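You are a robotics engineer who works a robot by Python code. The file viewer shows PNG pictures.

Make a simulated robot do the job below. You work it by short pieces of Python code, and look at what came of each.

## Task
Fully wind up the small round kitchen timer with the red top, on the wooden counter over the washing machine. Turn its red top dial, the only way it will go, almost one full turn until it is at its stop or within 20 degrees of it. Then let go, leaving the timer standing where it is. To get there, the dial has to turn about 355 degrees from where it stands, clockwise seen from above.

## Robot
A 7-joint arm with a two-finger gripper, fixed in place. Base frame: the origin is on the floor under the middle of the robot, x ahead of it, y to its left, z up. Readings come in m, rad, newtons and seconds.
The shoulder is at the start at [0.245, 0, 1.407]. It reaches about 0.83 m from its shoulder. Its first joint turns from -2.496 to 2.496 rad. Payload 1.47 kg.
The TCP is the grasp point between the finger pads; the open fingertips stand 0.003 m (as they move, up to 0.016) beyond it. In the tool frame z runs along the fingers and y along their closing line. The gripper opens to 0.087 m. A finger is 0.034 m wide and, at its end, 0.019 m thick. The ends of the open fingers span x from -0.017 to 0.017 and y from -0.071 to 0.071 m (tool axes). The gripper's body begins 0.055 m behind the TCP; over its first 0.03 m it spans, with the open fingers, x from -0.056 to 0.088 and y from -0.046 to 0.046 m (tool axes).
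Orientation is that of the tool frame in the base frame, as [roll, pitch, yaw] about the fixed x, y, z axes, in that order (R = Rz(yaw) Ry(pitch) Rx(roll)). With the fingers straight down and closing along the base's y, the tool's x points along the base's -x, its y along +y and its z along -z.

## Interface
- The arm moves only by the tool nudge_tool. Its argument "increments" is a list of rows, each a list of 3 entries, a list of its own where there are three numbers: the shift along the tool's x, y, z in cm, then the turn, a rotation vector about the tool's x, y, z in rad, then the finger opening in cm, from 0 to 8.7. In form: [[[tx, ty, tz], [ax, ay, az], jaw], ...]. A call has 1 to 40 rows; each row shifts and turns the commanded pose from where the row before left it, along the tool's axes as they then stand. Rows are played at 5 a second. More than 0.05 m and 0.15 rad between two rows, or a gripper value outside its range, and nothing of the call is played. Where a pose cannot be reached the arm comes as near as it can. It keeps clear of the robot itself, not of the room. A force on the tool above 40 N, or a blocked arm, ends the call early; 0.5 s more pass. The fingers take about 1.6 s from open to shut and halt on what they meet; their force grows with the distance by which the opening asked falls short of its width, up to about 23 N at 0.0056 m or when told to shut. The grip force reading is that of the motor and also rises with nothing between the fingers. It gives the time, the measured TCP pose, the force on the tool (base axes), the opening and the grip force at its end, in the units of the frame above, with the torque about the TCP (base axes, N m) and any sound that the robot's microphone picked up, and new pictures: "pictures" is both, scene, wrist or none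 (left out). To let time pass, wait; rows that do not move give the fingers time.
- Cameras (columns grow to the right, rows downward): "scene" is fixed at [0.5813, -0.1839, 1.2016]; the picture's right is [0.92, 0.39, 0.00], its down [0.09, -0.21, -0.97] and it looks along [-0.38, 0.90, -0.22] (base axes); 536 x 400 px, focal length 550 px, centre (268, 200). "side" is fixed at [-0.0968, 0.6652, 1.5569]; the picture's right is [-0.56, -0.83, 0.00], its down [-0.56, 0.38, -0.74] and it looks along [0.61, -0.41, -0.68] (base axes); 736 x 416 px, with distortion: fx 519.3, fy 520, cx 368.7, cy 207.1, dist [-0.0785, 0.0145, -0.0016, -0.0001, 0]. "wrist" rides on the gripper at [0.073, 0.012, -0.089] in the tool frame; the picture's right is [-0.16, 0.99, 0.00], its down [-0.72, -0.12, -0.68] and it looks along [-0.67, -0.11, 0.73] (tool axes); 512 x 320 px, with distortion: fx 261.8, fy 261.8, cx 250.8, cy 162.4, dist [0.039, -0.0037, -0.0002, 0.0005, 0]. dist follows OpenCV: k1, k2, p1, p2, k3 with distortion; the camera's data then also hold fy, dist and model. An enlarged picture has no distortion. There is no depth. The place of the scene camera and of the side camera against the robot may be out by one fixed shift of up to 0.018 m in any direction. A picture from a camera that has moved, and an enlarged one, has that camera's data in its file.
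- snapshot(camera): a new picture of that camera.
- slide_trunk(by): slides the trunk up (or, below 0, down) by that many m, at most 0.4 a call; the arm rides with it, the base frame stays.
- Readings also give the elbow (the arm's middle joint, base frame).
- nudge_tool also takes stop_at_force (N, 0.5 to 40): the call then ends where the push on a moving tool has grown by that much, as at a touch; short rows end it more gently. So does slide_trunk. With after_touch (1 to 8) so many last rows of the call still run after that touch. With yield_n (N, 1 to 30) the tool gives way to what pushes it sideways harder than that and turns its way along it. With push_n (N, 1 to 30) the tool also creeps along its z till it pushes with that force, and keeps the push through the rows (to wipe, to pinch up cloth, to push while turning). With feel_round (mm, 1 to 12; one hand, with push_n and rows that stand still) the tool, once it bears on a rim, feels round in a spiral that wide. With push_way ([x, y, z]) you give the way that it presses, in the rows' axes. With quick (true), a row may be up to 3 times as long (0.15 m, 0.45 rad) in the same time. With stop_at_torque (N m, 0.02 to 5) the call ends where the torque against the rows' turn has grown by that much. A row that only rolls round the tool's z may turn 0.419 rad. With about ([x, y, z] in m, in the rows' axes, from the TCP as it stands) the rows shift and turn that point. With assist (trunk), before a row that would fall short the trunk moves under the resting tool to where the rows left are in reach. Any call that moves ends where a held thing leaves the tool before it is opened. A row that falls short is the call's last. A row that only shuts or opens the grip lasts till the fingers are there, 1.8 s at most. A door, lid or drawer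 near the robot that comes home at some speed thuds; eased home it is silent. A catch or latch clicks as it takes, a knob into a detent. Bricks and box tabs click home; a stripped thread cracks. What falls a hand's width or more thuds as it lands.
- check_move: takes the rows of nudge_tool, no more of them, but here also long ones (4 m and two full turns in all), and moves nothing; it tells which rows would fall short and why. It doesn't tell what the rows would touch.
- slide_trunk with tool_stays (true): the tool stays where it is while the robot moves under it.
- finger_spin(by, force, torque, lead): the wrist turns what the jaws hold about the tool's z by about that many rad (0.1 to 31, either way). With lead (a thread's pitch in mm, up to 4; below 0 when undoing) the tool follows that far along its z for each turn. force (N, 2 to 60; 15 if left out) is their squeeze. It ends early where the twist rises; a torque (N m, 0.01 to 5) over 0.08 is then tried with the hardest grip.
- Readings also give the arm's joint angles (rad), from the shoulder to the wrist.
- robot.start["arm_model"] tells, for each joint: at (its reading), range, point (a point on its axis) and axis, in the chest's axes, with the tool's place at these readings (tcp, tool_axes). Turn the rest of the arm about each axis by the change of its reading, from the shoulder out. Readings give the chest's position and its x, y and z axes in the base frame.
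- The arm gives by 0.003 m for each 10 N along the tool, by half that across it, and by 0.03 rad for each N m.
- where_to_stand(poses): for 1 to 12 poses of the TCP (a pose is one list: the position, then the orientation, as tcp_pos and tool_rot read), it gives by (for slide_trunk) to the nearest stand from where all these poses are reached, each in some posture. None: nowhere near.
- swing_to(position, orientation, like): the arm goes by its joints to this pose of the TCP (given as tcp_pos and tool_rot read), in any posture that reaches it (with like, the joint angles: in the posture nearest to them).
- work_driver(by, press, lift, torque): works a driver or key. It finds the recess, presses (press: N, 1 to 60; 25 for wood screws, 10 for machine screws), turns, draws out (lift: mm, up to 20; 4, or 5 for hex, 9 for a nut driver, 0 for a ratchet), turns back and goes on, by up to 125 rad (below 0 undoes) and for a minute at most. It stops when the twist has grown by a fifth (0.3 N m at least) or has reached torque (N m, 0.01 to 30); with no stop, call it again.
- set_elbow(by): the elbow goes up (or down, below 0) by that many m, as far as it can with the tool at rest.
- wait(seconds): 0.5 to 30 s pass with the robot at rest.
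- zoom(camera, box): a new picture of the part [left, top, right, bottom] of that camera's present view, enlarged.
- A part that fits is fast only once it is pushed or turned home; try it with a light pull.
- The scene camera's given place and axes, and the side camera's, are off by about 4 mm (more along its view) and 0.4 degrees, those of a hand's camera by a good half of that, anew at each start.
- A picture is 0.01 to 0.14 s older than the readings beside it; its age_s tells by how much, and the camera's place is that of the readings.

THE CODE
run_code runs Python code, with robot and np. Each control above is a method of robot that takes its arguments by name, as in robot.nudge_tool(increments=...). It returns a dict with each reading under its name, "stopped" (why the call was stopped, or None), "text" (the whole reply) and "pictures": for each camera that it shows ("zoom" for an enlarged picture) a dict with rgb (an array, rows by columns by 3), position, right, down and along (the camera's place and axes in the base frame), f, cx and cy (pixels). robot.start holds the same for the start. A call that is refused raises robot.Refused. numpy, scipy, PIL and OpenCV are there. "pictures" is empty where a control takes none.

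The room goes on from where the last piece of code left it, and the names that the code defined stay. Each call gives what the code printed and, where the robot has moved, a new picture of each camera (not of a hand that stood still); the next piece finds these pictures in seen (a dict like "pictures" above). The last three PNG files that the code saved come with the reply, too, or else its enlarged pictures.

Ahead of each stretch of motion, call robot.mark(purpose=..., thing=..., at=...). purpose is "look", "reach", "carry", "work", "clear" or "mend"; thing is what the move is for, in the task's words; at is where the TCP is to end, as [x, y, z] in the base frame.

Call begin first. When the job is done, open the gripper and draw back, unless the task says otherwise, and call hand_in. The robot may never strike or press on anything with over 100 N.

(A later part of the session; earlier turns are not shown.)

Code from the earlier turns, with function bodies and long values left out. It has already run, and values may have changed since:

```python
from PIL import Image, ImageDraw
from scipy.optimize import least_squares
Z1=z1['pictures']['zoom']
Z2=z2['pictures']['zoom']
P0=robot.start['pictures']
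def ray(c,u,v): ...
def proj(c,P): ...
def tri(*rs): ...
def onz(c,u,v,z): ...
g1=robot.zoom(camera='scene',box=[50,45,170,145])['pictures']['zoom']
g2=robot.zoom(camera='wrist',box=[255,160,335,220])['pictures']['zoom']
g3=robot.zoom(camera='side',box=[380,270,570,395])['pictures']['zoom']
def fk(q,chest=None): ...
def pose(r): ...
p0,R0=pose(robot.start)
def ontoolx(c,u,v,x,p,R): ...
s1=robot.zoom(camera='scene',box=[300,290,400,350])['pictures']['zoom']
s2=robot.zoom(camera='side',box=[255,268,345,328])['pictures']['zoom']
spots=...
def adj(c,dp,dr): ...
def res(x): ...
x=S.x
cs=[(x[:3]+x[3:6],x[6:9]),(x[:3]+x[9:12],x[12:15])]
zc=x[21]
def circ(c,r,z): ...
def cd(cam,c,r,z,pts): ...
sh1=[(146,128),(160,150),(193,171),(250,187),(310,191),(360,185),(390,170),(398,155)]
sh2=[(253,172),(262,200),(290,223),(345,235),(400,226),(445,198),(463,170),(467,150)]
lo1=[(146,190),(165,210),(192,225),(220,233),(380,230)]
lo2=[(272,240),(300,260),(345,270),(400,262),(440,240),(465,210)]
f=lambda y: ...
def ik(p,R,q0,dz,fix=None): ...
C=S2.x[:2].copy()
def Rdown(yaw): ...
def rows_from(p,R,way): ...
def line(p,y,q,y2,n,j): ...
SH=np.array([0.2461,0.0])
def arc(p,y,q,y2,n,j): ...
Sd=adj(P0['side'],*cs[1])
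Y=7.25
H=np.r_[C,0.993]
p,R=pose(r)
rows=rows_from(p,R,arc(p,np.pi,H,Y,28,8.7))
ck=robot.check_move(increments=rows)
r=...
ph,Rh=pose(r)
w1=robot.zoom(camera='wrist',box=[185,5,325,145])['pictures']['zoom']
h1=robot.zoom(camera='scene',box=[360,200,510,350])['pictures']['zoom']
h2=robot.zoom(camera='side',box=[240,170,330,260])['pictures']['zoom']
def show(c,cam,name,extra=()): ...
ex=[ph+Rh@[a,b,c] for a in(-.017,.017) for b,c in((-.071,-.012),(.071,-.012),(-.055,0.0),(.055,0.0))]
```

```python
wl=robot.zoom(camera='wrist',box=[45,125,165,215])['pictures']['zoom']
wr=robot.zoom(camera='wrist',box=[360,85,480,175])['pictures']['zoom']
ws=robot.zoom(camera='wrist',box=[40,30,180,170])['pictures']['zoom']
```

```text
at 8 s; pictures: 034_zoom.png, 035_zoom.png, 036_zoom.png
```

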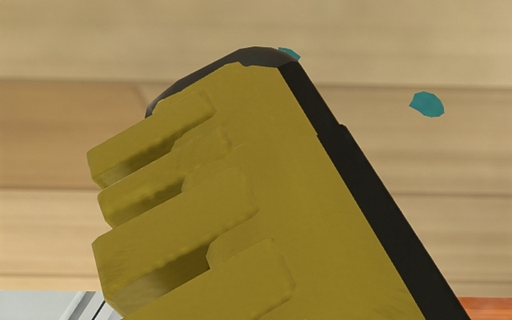

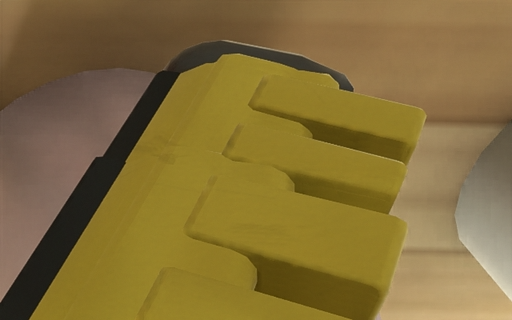

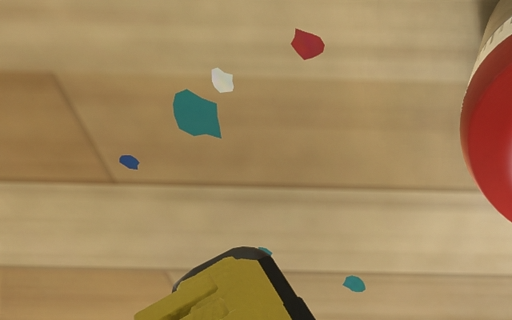

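```python
wsp={'t1':(354.5,283.5),'b':(129,161.5),'T':(197,114),'w':(222.5,80),'r':(307.5,44.5)}
wsh=np.array([(261,365),(272,300),(300,243),(350,189),(420,153),(505,140),(590,154),(660,192),(710,246),(738,305),(747,370)])/2
wlo=np.array([(360,148),(410,119),(505,101),(600,120),(650,150)])/2
def rad(cam,c,r,z,pts):
    U=proj(cam,circ(c,r,z));out=[]
    for q in np.array(pts,float):
        i=np.argmin(((U[:-1]-q)**2).sum(1));t=U[i+1]-U[i-1 if i else -2];t/=np.linalg.norm(t);e=q-U[i]
        out.append(t[0]*e[1]-t[1]*e[0])
    return np.array(out)
def cams(x):
    sh=x[:3]
    return (lambda c:adj(c,sh+x[3:6],x[6:9])),(lambda c:adj(c,sh+x[9:12],x[12:15])),(lambda c,R:adj(c,R@x[15:18],R@x[18:21]))
def res2(x,v=False):
    sc,sd,wc=cams(x)
    r=[x[:3]/0.01,x[3:6]/.003,x[6:9]/.005,x[9:12]/.003,x[12:15]/.005,x[15:18]/.0017,x[18:21]/.003]
    zc=x[21];c=x[22:24];rr,z1_,z2_=x[24:27]
    for i,(k,o) in enumerate(spots.items()):
        P=np.r_[x[27+2*i:29+2*i],zc]
        for cam,uv,s in zip((sc(s1),sd(s2),wc(g2,R0)),o,(1.5,1.5,3)): r.append((proj(cam,P)[0]-uv)/s)
        if k in wsp:r.append((proj(wc(ws,Rh),P)[0]-wsp[k])/1)
    r+= [rad(sc(Z1),c,rr,z1_,sh1)/1.5,rad(sd(Z2),c,rr,z1_,sh2)/1.5,rad(sc(Z1),c,rr,z2_,lo1)/1.5,rad(sd(Z2),c,rr,z2_,lo2)/1.5,rad(wc(w1,Rh),c,rr,z1_,wsh),rad(wc(w1,Rh),c,rr,z2_,wlo)]
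    L=x[39:42];Sw=x[42:45];St=x[45:48]
    ob=[(sd(h2),ph,Rh,L,1,-1,(555/2,498/2)),(sd(h2),ph,Rh,L,-1,-1,(754/2,497/2)),(sd(h2),ph,Rh,Sw,1,-1,(292,48.5)),(sd(h2),ph,Rh,Sw,-1,-1,(348.5,48)),
    (sc(h1),ph,Rh,L,-1,1,(370,216.5)),(sc(h1),ph,Rh,L,1,1,(426.5,200.5)),(sc(h1),ph,Rh,Sw,-1,1,(312.5,47)),(sc(h1),ph,Rh,Sw,1,1,(344.5,40)),(sc(h1),ph,Rh,L,-1,-1,(93,118)),
    (sc(g1),p0,R0,Sw,1,-1,(161,128)),(sc(g1),p0,R0,Sw,-1,-1,(208,128)),(sc(g1),p0,R0,L,1,-1,(75,314)),
    (sd(g3),p0,R0,Sw,-1,1,(219,99)),(sd(g3),p0,R0,Sw,1,1,(264,147)),(sd(g3),p0,R0,L,-1,1,(87,264)),
    (wc(wl,Rh),ph,Rh,L,1,-1,(86,152)),(wc(wr,Rh),ph,Rh,L,1,1,(426,110)),(wc(wl,Rh),ph,Rh,St,1,-1,(343,124)),(wc(wr,Rh),ph,Rh,St,1,1,(97,157))]
    for cam,p,R,F,a,b,uv in ob:
        e=proj(cam,p+R@(F*[a,b,1]))[0]-uv;r.append(e/2.5)
        if v:print(e.round(1),end=' ')
    return np.concatenate(r)
xx=np.r_[x[:22],C,.031,.9405,.9262,x[25:37],.017,.071,-.012,.009,.04,-.07,.016,.042,-.02];xx[15:21]=0
S3=least_squares(res2,xx,x_scale=.001);X=S3.x;res2(X,True)
sd_=np.sqrt(np.diag(np.linalg.inv(S3.jac.T@S3.jac)))
np.set_printoptions(suppress=True)
print(S3.cost,X[:21].round(4),'\n',X[21:27].round(4),sd_[21:27].round(4),X[39:].round(4))
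```

```text
[ 0.3 -1.1] [-0.4 -1. ] [ 0.2 -1. ] [ 0.6 -0.8] [2.2 0.9] [ 1.3 -0.7] [ 1.8 -1.8] [ 1.6 -1.6] [-0.2 -2.6] [0.9 1.3] [0.9 1.8] [0.1 0.9] [-0.2  0.9] [0.2 0.3] [ 0.7 -0.1] [0.3 0.6] [-0.3 -1.4] [0.1 0.6] [-0.1 -0.6] 16.06152664521145 [-0.0054 -0.0029  0.0088  0.0002  0.0004 -0.0007 -0.0033 -0.0028  0.003
 -0.0007 -0.0006  0.0015 -0.0001 -0.0054 -0.0016  0.0029 -0.0004  0.0002
  0.0006 -0.0067  0.0033] 
 [0.8898 0.5146 0.4146 0.0311 0.9403 0.9259] [0.0018 0.0002 0.0003 0.0001 0.0018 0.0018] [ 0.0165  0.074  -0.0147  0.0094  0.037  -0.071   0.0138  0.046  -0.0121]
at 8 s; pictures: none, as the robot has not moved
```

```python
sc,sd,wc=cams(X);C=X[22:24].copy()
G=np.r_[C,0.938]
robot.mark(purpose='reach',thing='red top dial of the kitchen timer',at=G.tolist())
y0=r['tool_rot'][2]
way=[(ph+(G-ph)*s,Rdown(y0-0.01*s),j) for s,j in zip((.2,.45,.7,.88,1),(8.7,8.4,8.0,7.6,7.2))]
rows=rows_from(ph,Rh,way)
ck=robot.check_move(increments=rows);print(ck['text'])
if 'short' not in ck['text']:
    r=robot.nudge_tool(increments=rows);print(r['text'])
    p,R=pose(r)
    if r['stopped'] is None and np.linalg.norm(p-G)<0.002 and np.linalg.norm(r['wrist_force'])<3:
        r=robot.nudge_tool(increments=[[[0,0,0],[0,0,0],5.0]]);print(r['text'])
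a=robot.zoom(camera='scene',box=[368,260,478,370]);b=robot.zoom(camera='side',box=[243,185,333,265])
```

```text
every row is in reach
time_s: 9.6
tcp_pos: [0.5133, 0.4146, 0.9367]
tool_rot: [3.14, 0.002, 0.956]
wrist_force: [0.0, 0.7, -0.2]
torque: [0.04, 0.0, -0.03]
finger_gap: 0.0727
grasp_force: 2.5
joint angles: [-0.586, 0.545, -0.278, 0.0, 0.031, -0.543, -2.955]
elbow: [0.4475, 0.269, 1.177]
joints allow a turn about the tool's z of: [6.109, 0.0]
trunk travel left (down, up): [-0.597, 0.643]
chest position: [0.0008, -0.0013, 1.2225]
chest axes: [[1.0, 0.0, 0.0], [0.0, 1.0, 0.0], [0.0, 0.0, 1.0]]
time_s: 11.2
tcp_pos: [0.5138, 0.4148, 0.9361]
tool_rot: [3.14, 0.004, 0.956]
wrist_force: [0.4, 0.1, 0.1]
mean force: [-0.05, 0.04, -0.1]
torque: [0.0, 0.01, -0.03]
finger_gap: 0.06
grasp_force: 19.8
joint angles: [-0.604, 0.543, -0.267, 0.002, 0.03, -0.545, -2.96]
elbow: [0.4492, 0.2692, 1.1762]
joints allow a turn about the tool's z of: [6.109, 0.0]
trunk travel left (down, up): [-0.597, 0.643]
chest position: [0.0007, -0.0013, 1.2225]
chest axes: [[1.0, -0.0001, -0.0002], [0.0001, 1.0, 0.0], [0.0002, 0.0, 1.0]]
at 11 s; pictures: scene, wrist, side, 040_zoom.png, 041_zoom.png
```

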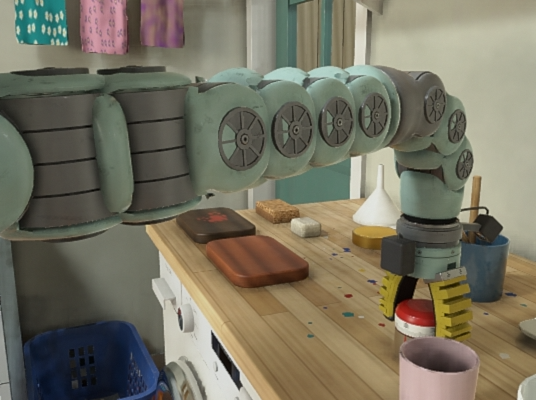

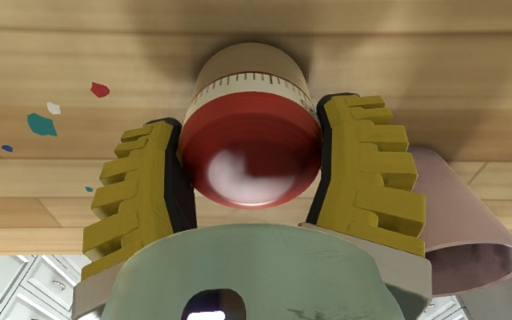

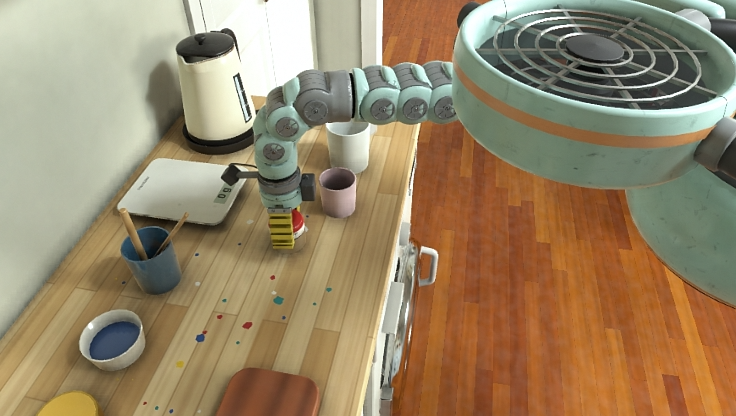

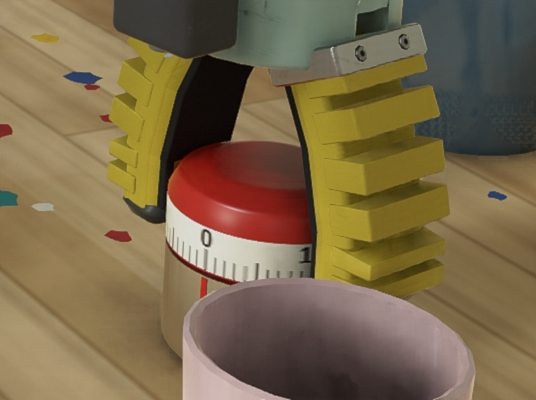

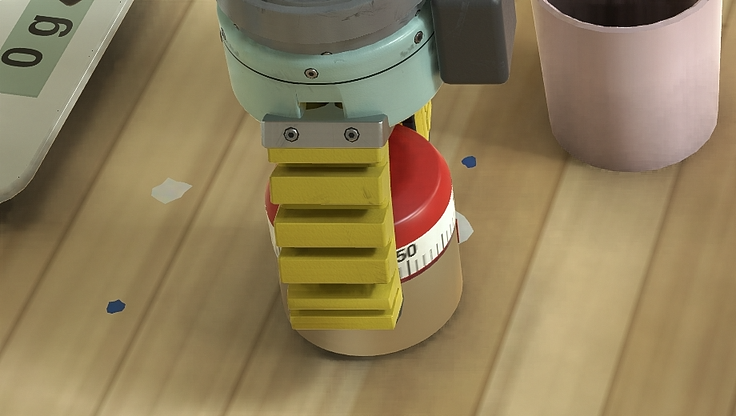

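```python
pg,Rg=pose(r)
def show2(c,cam,name,zs=((.0311,.9403),(.0311,.9259),(.0311,.892))):
    im=Image.fromarray(c['rgb']).resize((c['rgb'].shape[1]*2,c['rgb'].shape[0]*2),Image.LANCZOS)
    im=Image.fromarray((255*(np.array(im)/255)**0.65).astype(np.uint8));d=ImageDraw.Draw(im)
    for rr,z in zs:
        for u,v in proj(cam,circ(C,rr,z))[::12]*2:d.ellipse([u-1,v-1,u+1,v+1],fill='cyan')
    im.save(name)
k1=robot.zoom(camera='wrist',box=[110,35,400,215])['pictures']['zoom']
k2=robot.zoom(camera='wrist',box=[270,75,380,165])['pictures']['zoom']
k3=robot.zoom(camera='wrist',box=[125,90,235,180])['pictures']['zoom']
for k,n in zip((k1,k2,k3),'abc'):show2(k,wc(k,Rg),n+'.png')
```

```text
at 11 s; pictures: a.png, b.png, c.png
```

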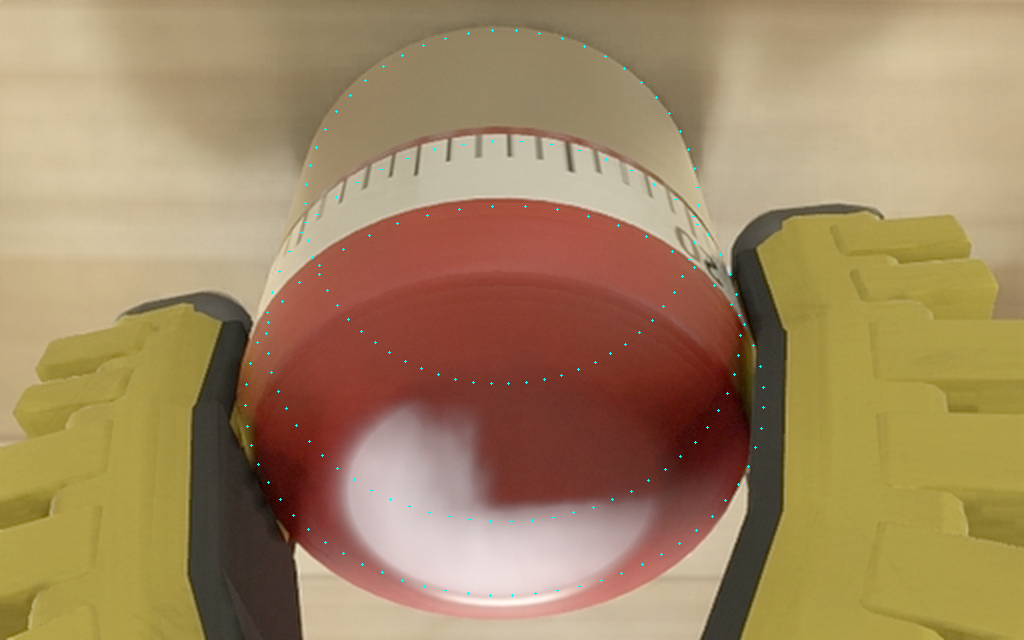

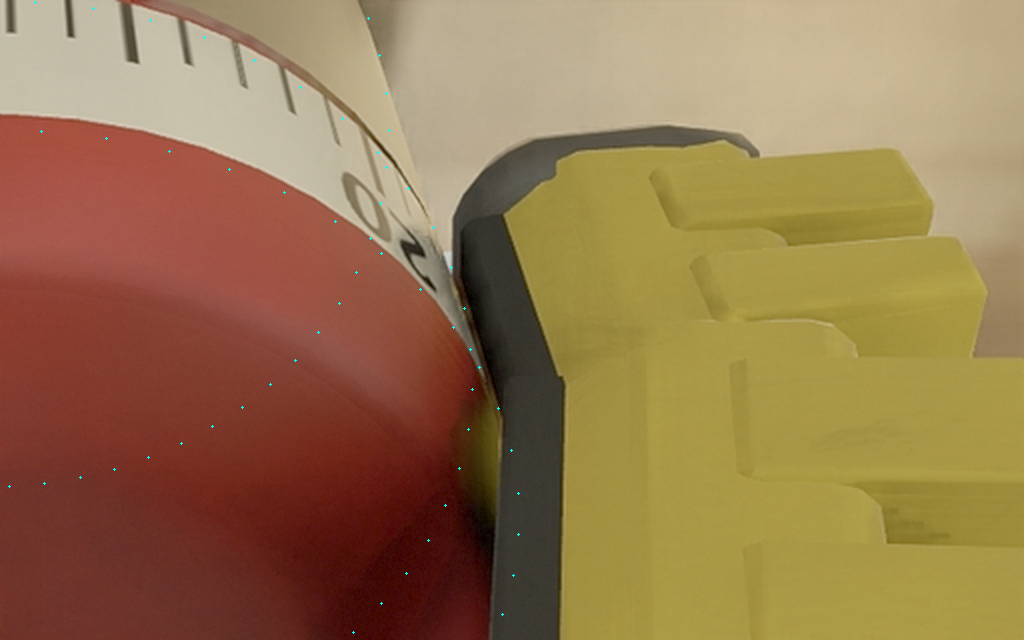

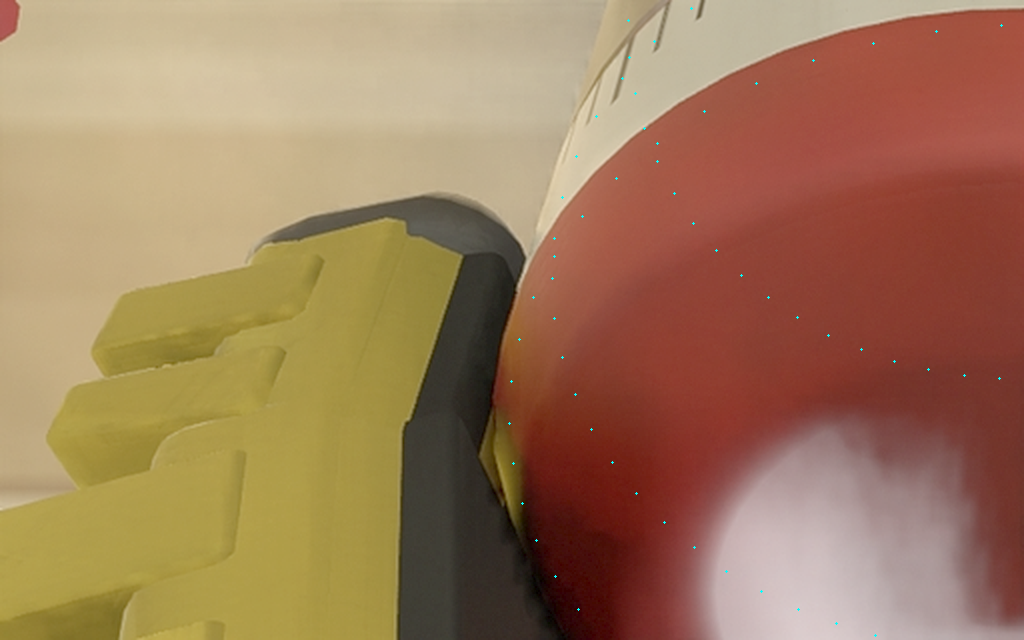

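```python
for k,uv in((k2,(503,214)),(k2,(462,225)),(k2,(503,378)),(k3,(462,255)),(k3,(510,262)),(k3,(455,414))):
    print(uv,ontoolx(wc(k,Rg),uv[0]/2,uv[1]/2,0.0145,pg,Rg).round(4))
a1=np.array([(242,365),(262,318),(310,263),(400,213),(495,198),(600,215),(680,257),(730,308)])/2
a2=np.array([(345,180),(395,152),(495,133),(600,149),(650,173)])/2
a3=np.array([(320,130),(370,70),(430,38),(495,26),(560,37),(620,70),(670,128)])/2
cam=wc(k1,Rg)
s=least_squares(lambda y:np.r_[rad(cam,y[:2],.0311,y[2],a1),rad(cam,y[:2],.0311,y[3],a2),rad(cam,y[:2],y[4],y[5],a3)],[*C,.94,.926,.031,.892],x_scale=.001)
print(s.x.round(4),s.fun.round(1),Rg.T@(np.r_[s.x[:2],s.x[3]]-pg))
```

```text
(503, 214) [0.0145 0.033  0.0076]
(462, 225) [0.0145 0.0305 0.0071]
(503, 378) [ 0.0145  0.0299 -0.008 ]
(462, 255) [ 0.0145 -0.0327  0.0079]
(510, 262) [ 0.0145 -0.0292  0.0063]
(455, 414) [ 0.0145 -0.0295 -0.0082]
[0.5142 0.4152 0.9393 0.9239 0.0306 0.8897] [ 0.5 -0.5 -0.7  0.5  0.6 -0.1 -0.6  0.1 -0.9 -0.5 -0.7  0.7  1.6  0.9
  0.3  0.1  0.6 -0.2 -1.1 -0.6] [0.00062617 0.00005718 0.01222742]
at 11 s; pictures: none, as the robot has not moved
```

```python
robot.mark(purpose='work',thing='red top dial of the kitchen timer',at=pg.tolist())
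rows=[[[0,0,0],[0,0,a],5.0] for a in (0,0,0.04,0.1,0.13,0.13)]
r=robot.nudge_tool(increments=rows,push_n=7);print(r['text'])
a=robot.zoom(camera='scene',box=[368,260,478,370]);b=robot.zoom(camera='side',box=[243,185,333,265])
```

```text
time_s: 12.9
tcp_pos: [0.5138, 0.416, 0.9344]
tool_rot: [3.141, -0.006, 0.563]
wrist_force: [-2.7, 0.0, 5.7]
torque: [-0.02, -0.11, 0.02]
finger_gap: 0.0605
grasp_force: 19.3
joint angles: [-0.588, 0.548, -0.278, -0.007, 0.037, -0.534, -2.56]
elbow: [0.4463, 0.27, 1.1767]
joints allow a turn about the tool's z of: [5.76, -0.349]
trunk travel left (down, up): [-0.597, 0.643]
chest position: [0.0011, -0.001, 1.2225]
chest axes: [[1.0, 0.0, 0.0004], [0.0, 1.0, 0.0005], [-0.0004, -0.0005, 1.0]]
at 13 s; pictures: scene, wrist, side, 047_zoom.png, 048_zoom.png
```

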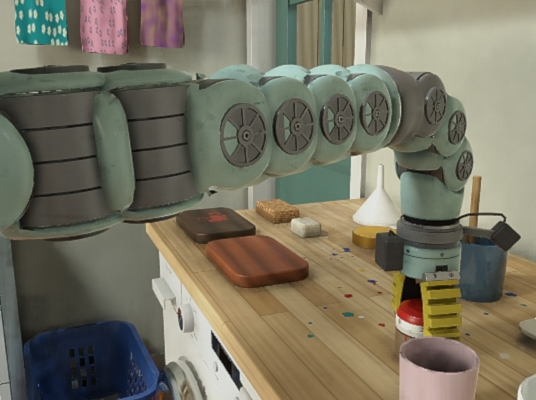

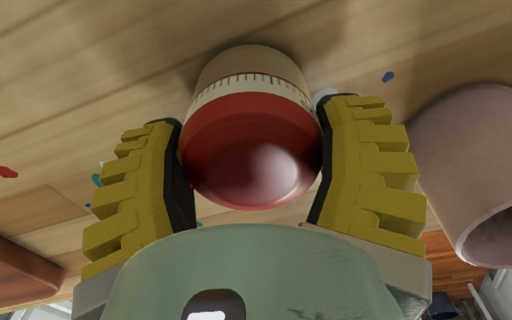

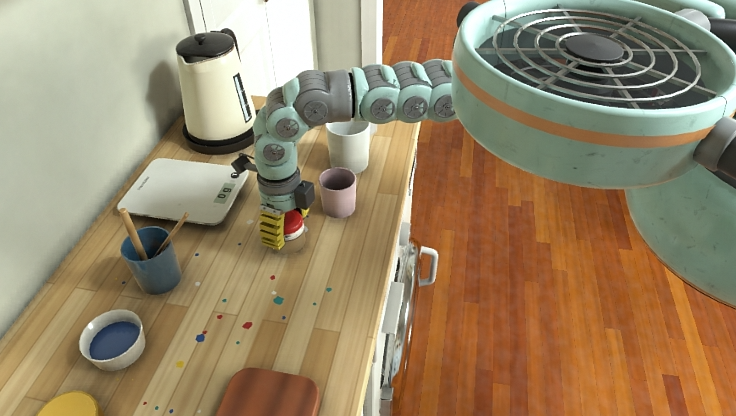

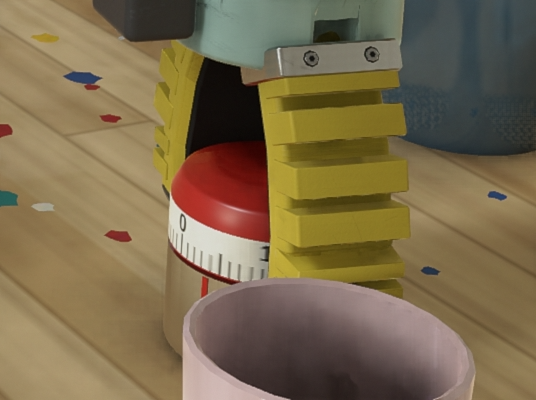

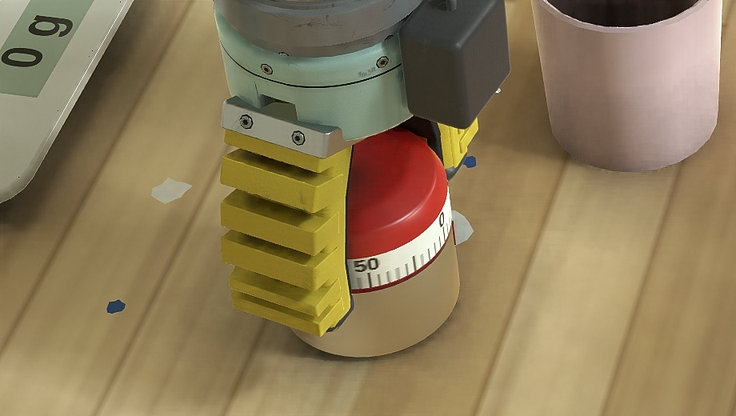

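```python
rows=[[[0,0,0],[0,0,a],5.0] for a in [0.08]+[0.149]*17+[0.1]]
r=robot.nudge_tool(increments=rows,push_n=7);print(r['text'])
a=robot.zoom(camera='scene',box=[368,260,478,370]);b=robot.zoom(camera='side',box=[243,185,333,265])
```

```text
time_s: 17.1
tcp_pos: [0.5146, 0.4169, 0.9343]
tool_rot: [-3.14, 0.005, -2.156]
wrist_force: [0.2, -1.0, 6.3]
torque: [-0.11, -0.01, 0.03]
finger_gap: 0.06
grasp_force: 19.8
joint angles: [-0.953, 0.621, -0.033, -0.134, 0.016, -0.44, 0.024]
elbow: [0.4346, 0.2901, 1.2154]
joints allow a turn about the tool's z of: [3.142, -3.142]
trunk travel left (down, up): [-0.597, 0.643]
chest position: [0.0012, -0.001, 1.2225]
chest axes: [[1.0, 0.0, 0.0006], [0.0, 1.0, 0.0004], [-0.0006, -0.0004, 1.0]]
at 17 s; pictures: scene, wrist, side, 051_zoom.png, 052_zoom.png
```

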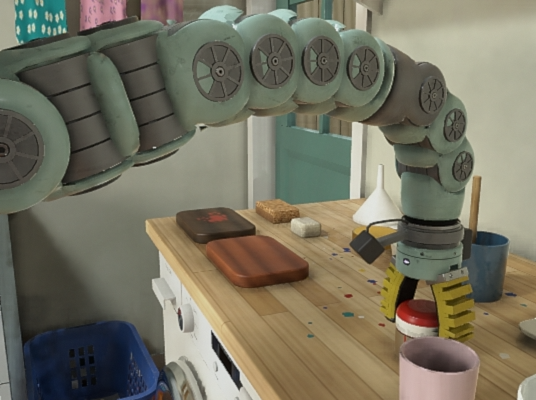

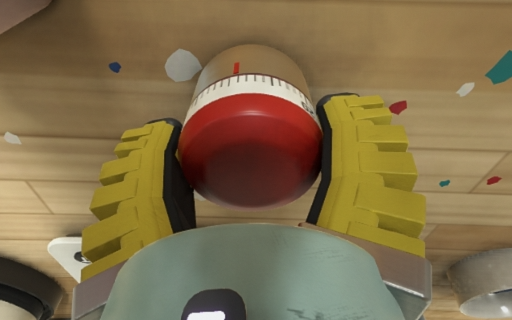

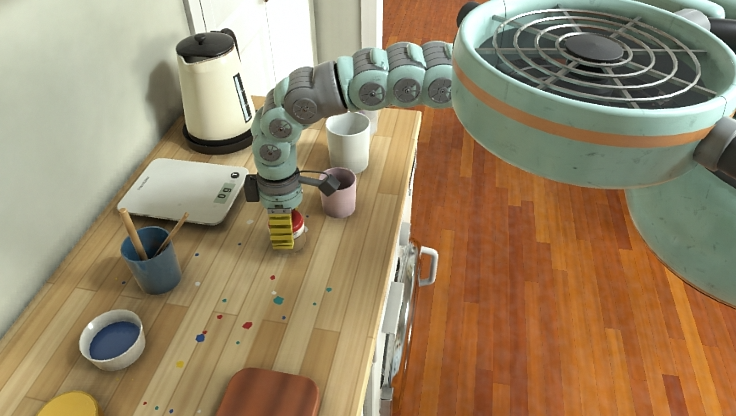

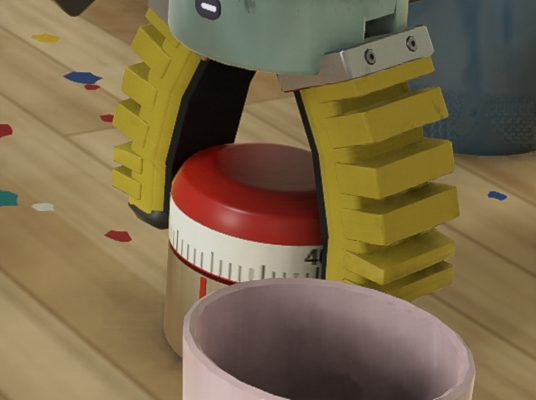

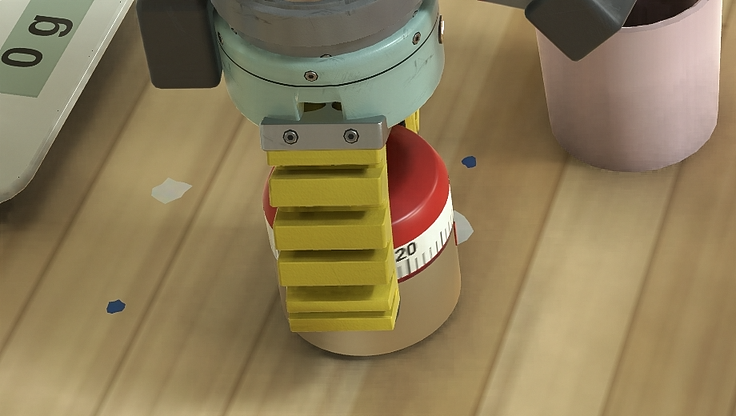

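```python
pm,Rm=pose(r)
m1=robot.zoom(camera='wrist',box=[185,45,325,130])['pictures']['zoom']
Image.fromarray(m1['rgb']).resize((1024,640),Image.LANCZOS).save('a.png')
rows=[[[0,0,0],[0,0,a],5.0] for a in [0.08]+[0.149]*18+[0.11,0.08,0.06,0.04,0.03,0.03,0.03,0.03]]
print(np.cumsum([q[1][2] for q in rows]).round(2),robot.check_move(increments=rows)['text'])
```

```text
[0.08 0.23 0.38 0.53 0.68 0.82 0.97 1.12 1.27 1.42 1.57 1.72 1.87 2.02
 2.17 2.32 2.46 2.61 2.76 2.87 2.95 3.01 3.05 3.08 3.11 3.14 3.17] every row is in reach
at 17 s; pictures: scene, wrist, side, a.png
```

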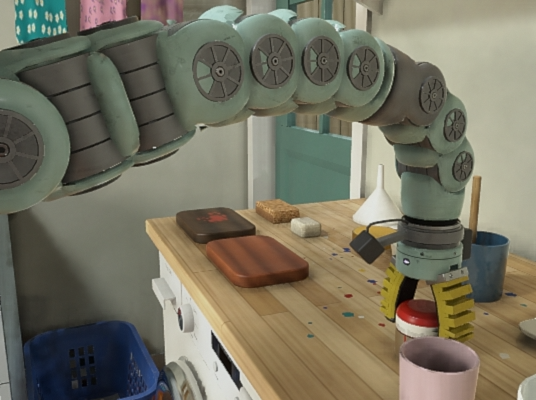

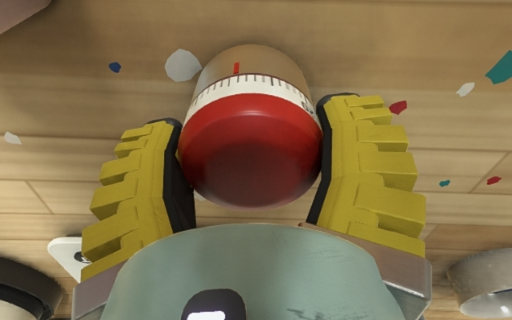

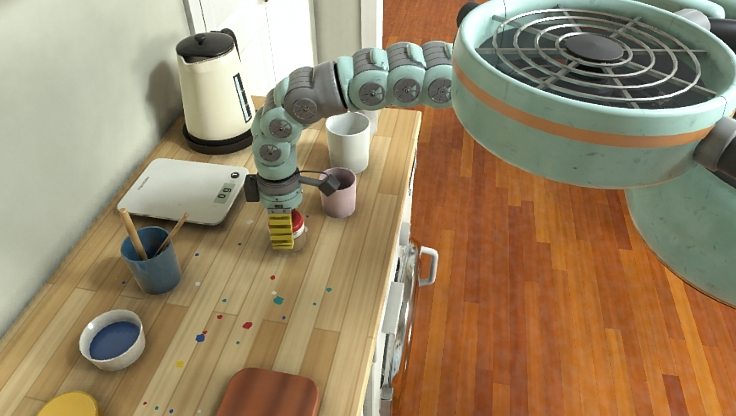

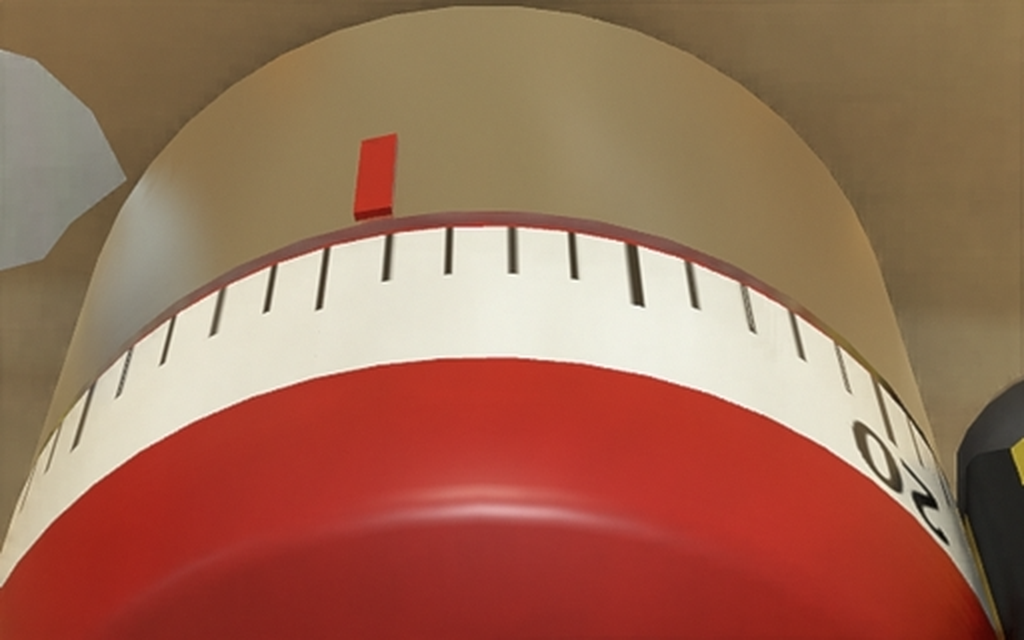

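```python
rows=[[[0,0,0],[0,0,a],5.0] for a in [0.08]+[0.149]*18+[0.12,0.09,0.06,0.045,0.03]]
r=robot.nudge_tool(increments=rows,push_n=7,stop_at_torque=0.12);print(r['text'])
a=robot.zoom(camera='scene',box=[385,290,455,360]);b=robot.zoom(camera='side',box=[243,185,333,265])
```

```text
time_s: 22.2
tcp_pos: [0.5138, 0.4156, 0.9339]
tool_rot: [-3.138, -0.006, 1.022]
wrist_force: [-0.8, -1.8, 6.1]
torque: [0.05, 0.02, 0.01]
finger_gap: 0.0603
grasp_force: 19.9
joint angles: [-1.401, 0.543, 0.276, -0.002, -0.028, -0.538, 2.967]
elbow: [0.408, 0.2943, 1.1736]
joints allow a turn about the tool's z of: [0.0, -6.109]
trunk travel left (down, up): [-0.597, 0.643]
chest position: [0.0011, -0.0011, 1.2225]
chest axes: [[1.0, 0.0, 0.0005], [0.0, 1.0, 0.0003], [-0.0005, -0.0003, 1.0]]
at 22 s; pictures: scene, wrist, side, 058_zoom.png, 059_zoom.png
```

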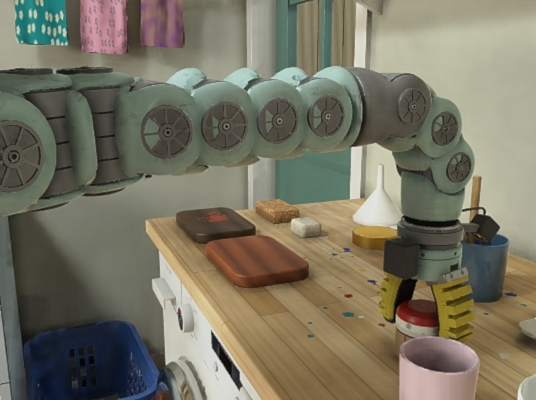

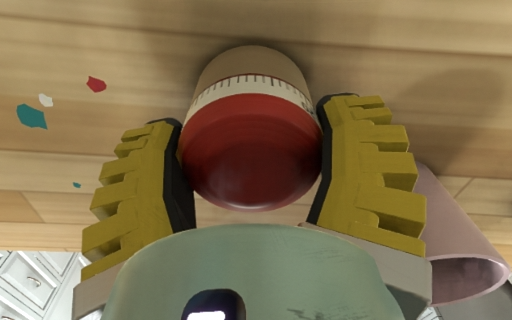

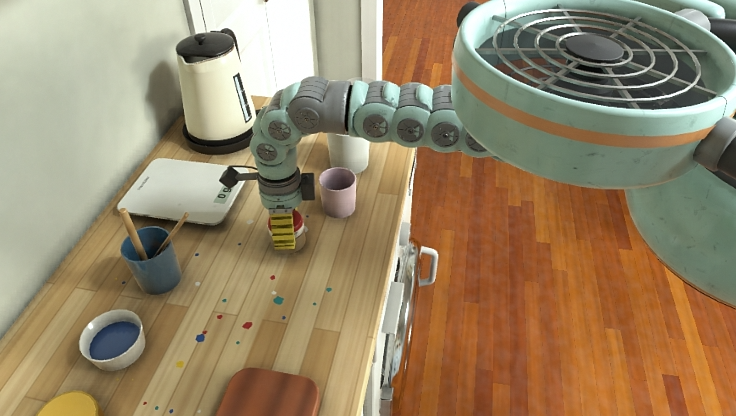

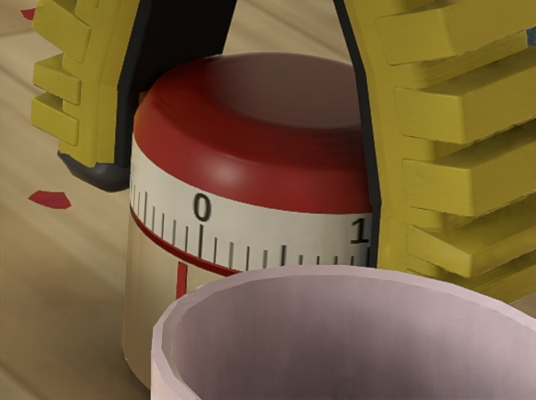

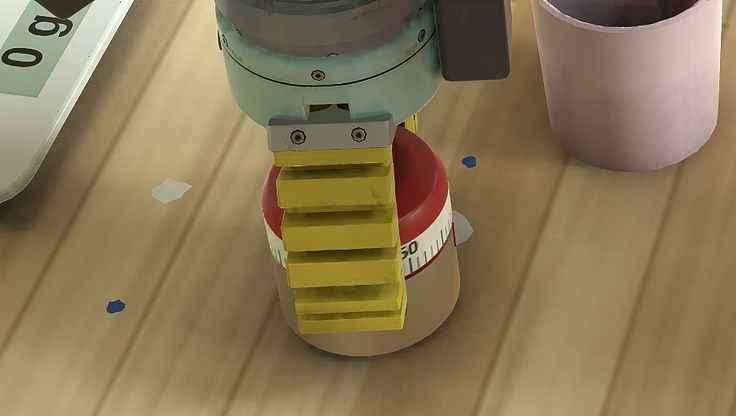

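```python
pe,Re=pose(r)
up=[[[0,0,-d],[0,0,-a],8.0] for d,a in ((1,0.0),(2,0.04),(2.5,0.06),(2,0.05),(1,0.02))]
op=[[[0,0,-0.15],[0,0,0],8.0],[[0,0,0],[0,0,0],8.0]]
ck=robot.check_move(increments=op+up);print(ck['text'])
if 'short' not in ck['text']:
    robot.mark(purpose='clear',thing='red top dial of the kitchen timer',at=(pe+[0,0,0.0865]).tolist())
    r=robot.nudge_tool(increments=op);print(r['text'])
    if r['finger_gap']>0.074:
        r=robot.nudge_tool(increments=up);print(r['text'])
e1=robot.zoom(camera='scene',box=[378,285,468,375]);e2=robot.zoom(camera='side',box=[248,195,328,265])
```

```text
every row is in reach
time_s: 23.5
tcp_pos: [0.5136, 0.4147, 0.9322]
tool_rot: [-3.138, -0.006, 1.021]
wrist_force: [-0.4, 0.2, -0.2]
torque: [0.0, -0.02, 0.04]
finger_gap: 0.081
grasp_force: 1.1
joint angles: [-1.41, 0.545, 0.283, -0.003, -0.028, -0.534, 2.965]
elbow: [0.408, 0.2943, 1.1736]
joints allow a turn about the tool's z of: [0.0, -6.109]
trunk travel left (down, up): [-0.597, 0.643]
chest position: [0.0008, -0.0013, 1.2225]
chest axes: [[1.0, 0.0, 0.0], [0.0, 1.0, 0.0], [0.0, 0.0, 1.0]]
time_s: 25.0
tcp_pos: [0.5139, 0.4149, 1.0144]
tool_rot: [-3.139, 0.001, 1.188]
wrist_force: [-0.6, 0.3, -0.1]
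torque: [-0.02, 0.03, -0.02]
finger_gap: 0.081
grasp_force: 1.3
joint angles: [-1.415, 0.592, 0.279, 0.03, -0.11, -0.62, 2.789]
elbow: [0.4029, 0.2943, 1.2244]
joints allow a turn about the tool's z of: [0.175, -5.76]
trunk travel left (down, up): [-0.597, 0.643]
chest position: [0.0008, -0.0013, 1.2225]
chest axes: [[1.0, 0.0, 0.0001], [0.0, 1.0, 0.0], [-0.0001, 0.0, 1.0]]
at 25 s; pictures: scene, wrist, side, 064_zoom.png, 065_zoom.png
```

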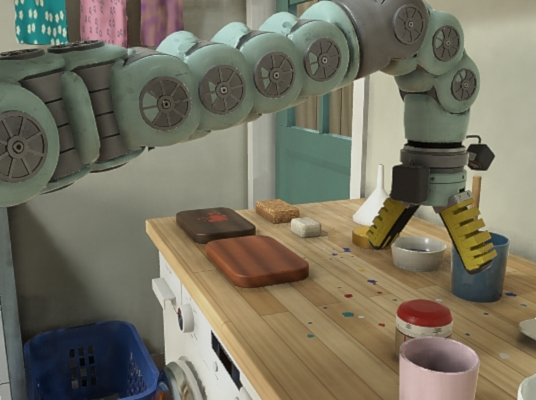

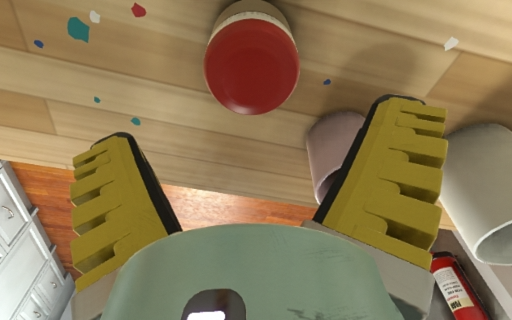

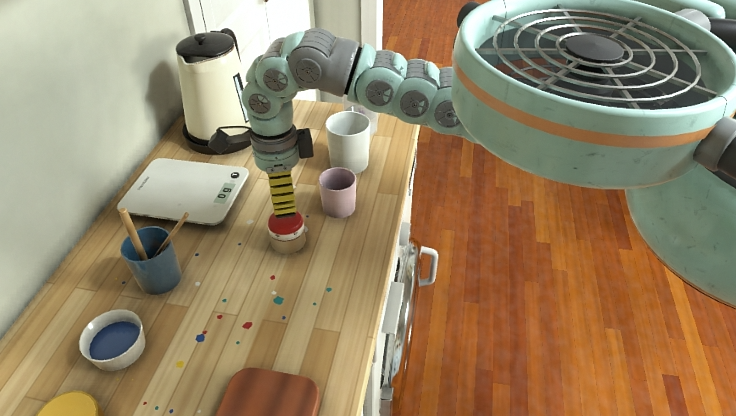

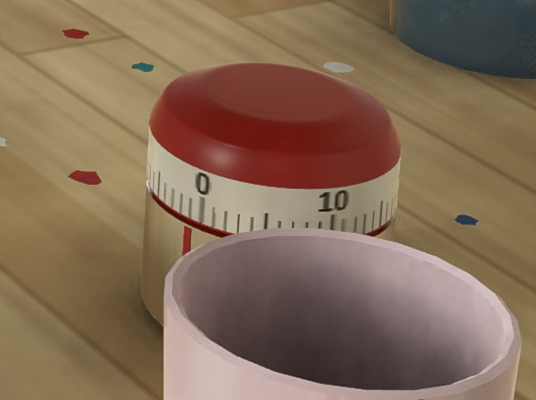

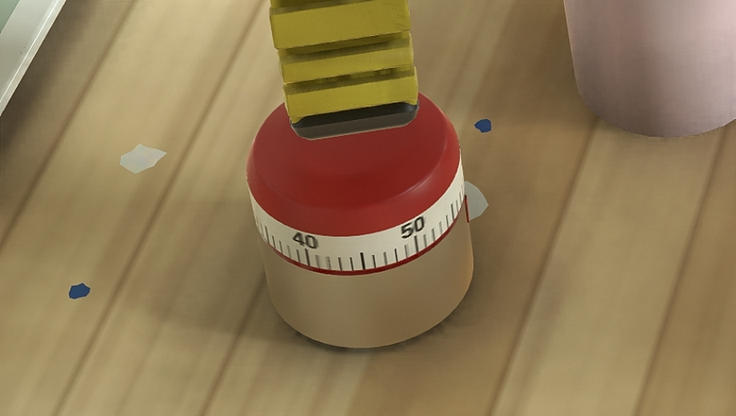

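Request:
hand_in()

```text
Handed in.
```

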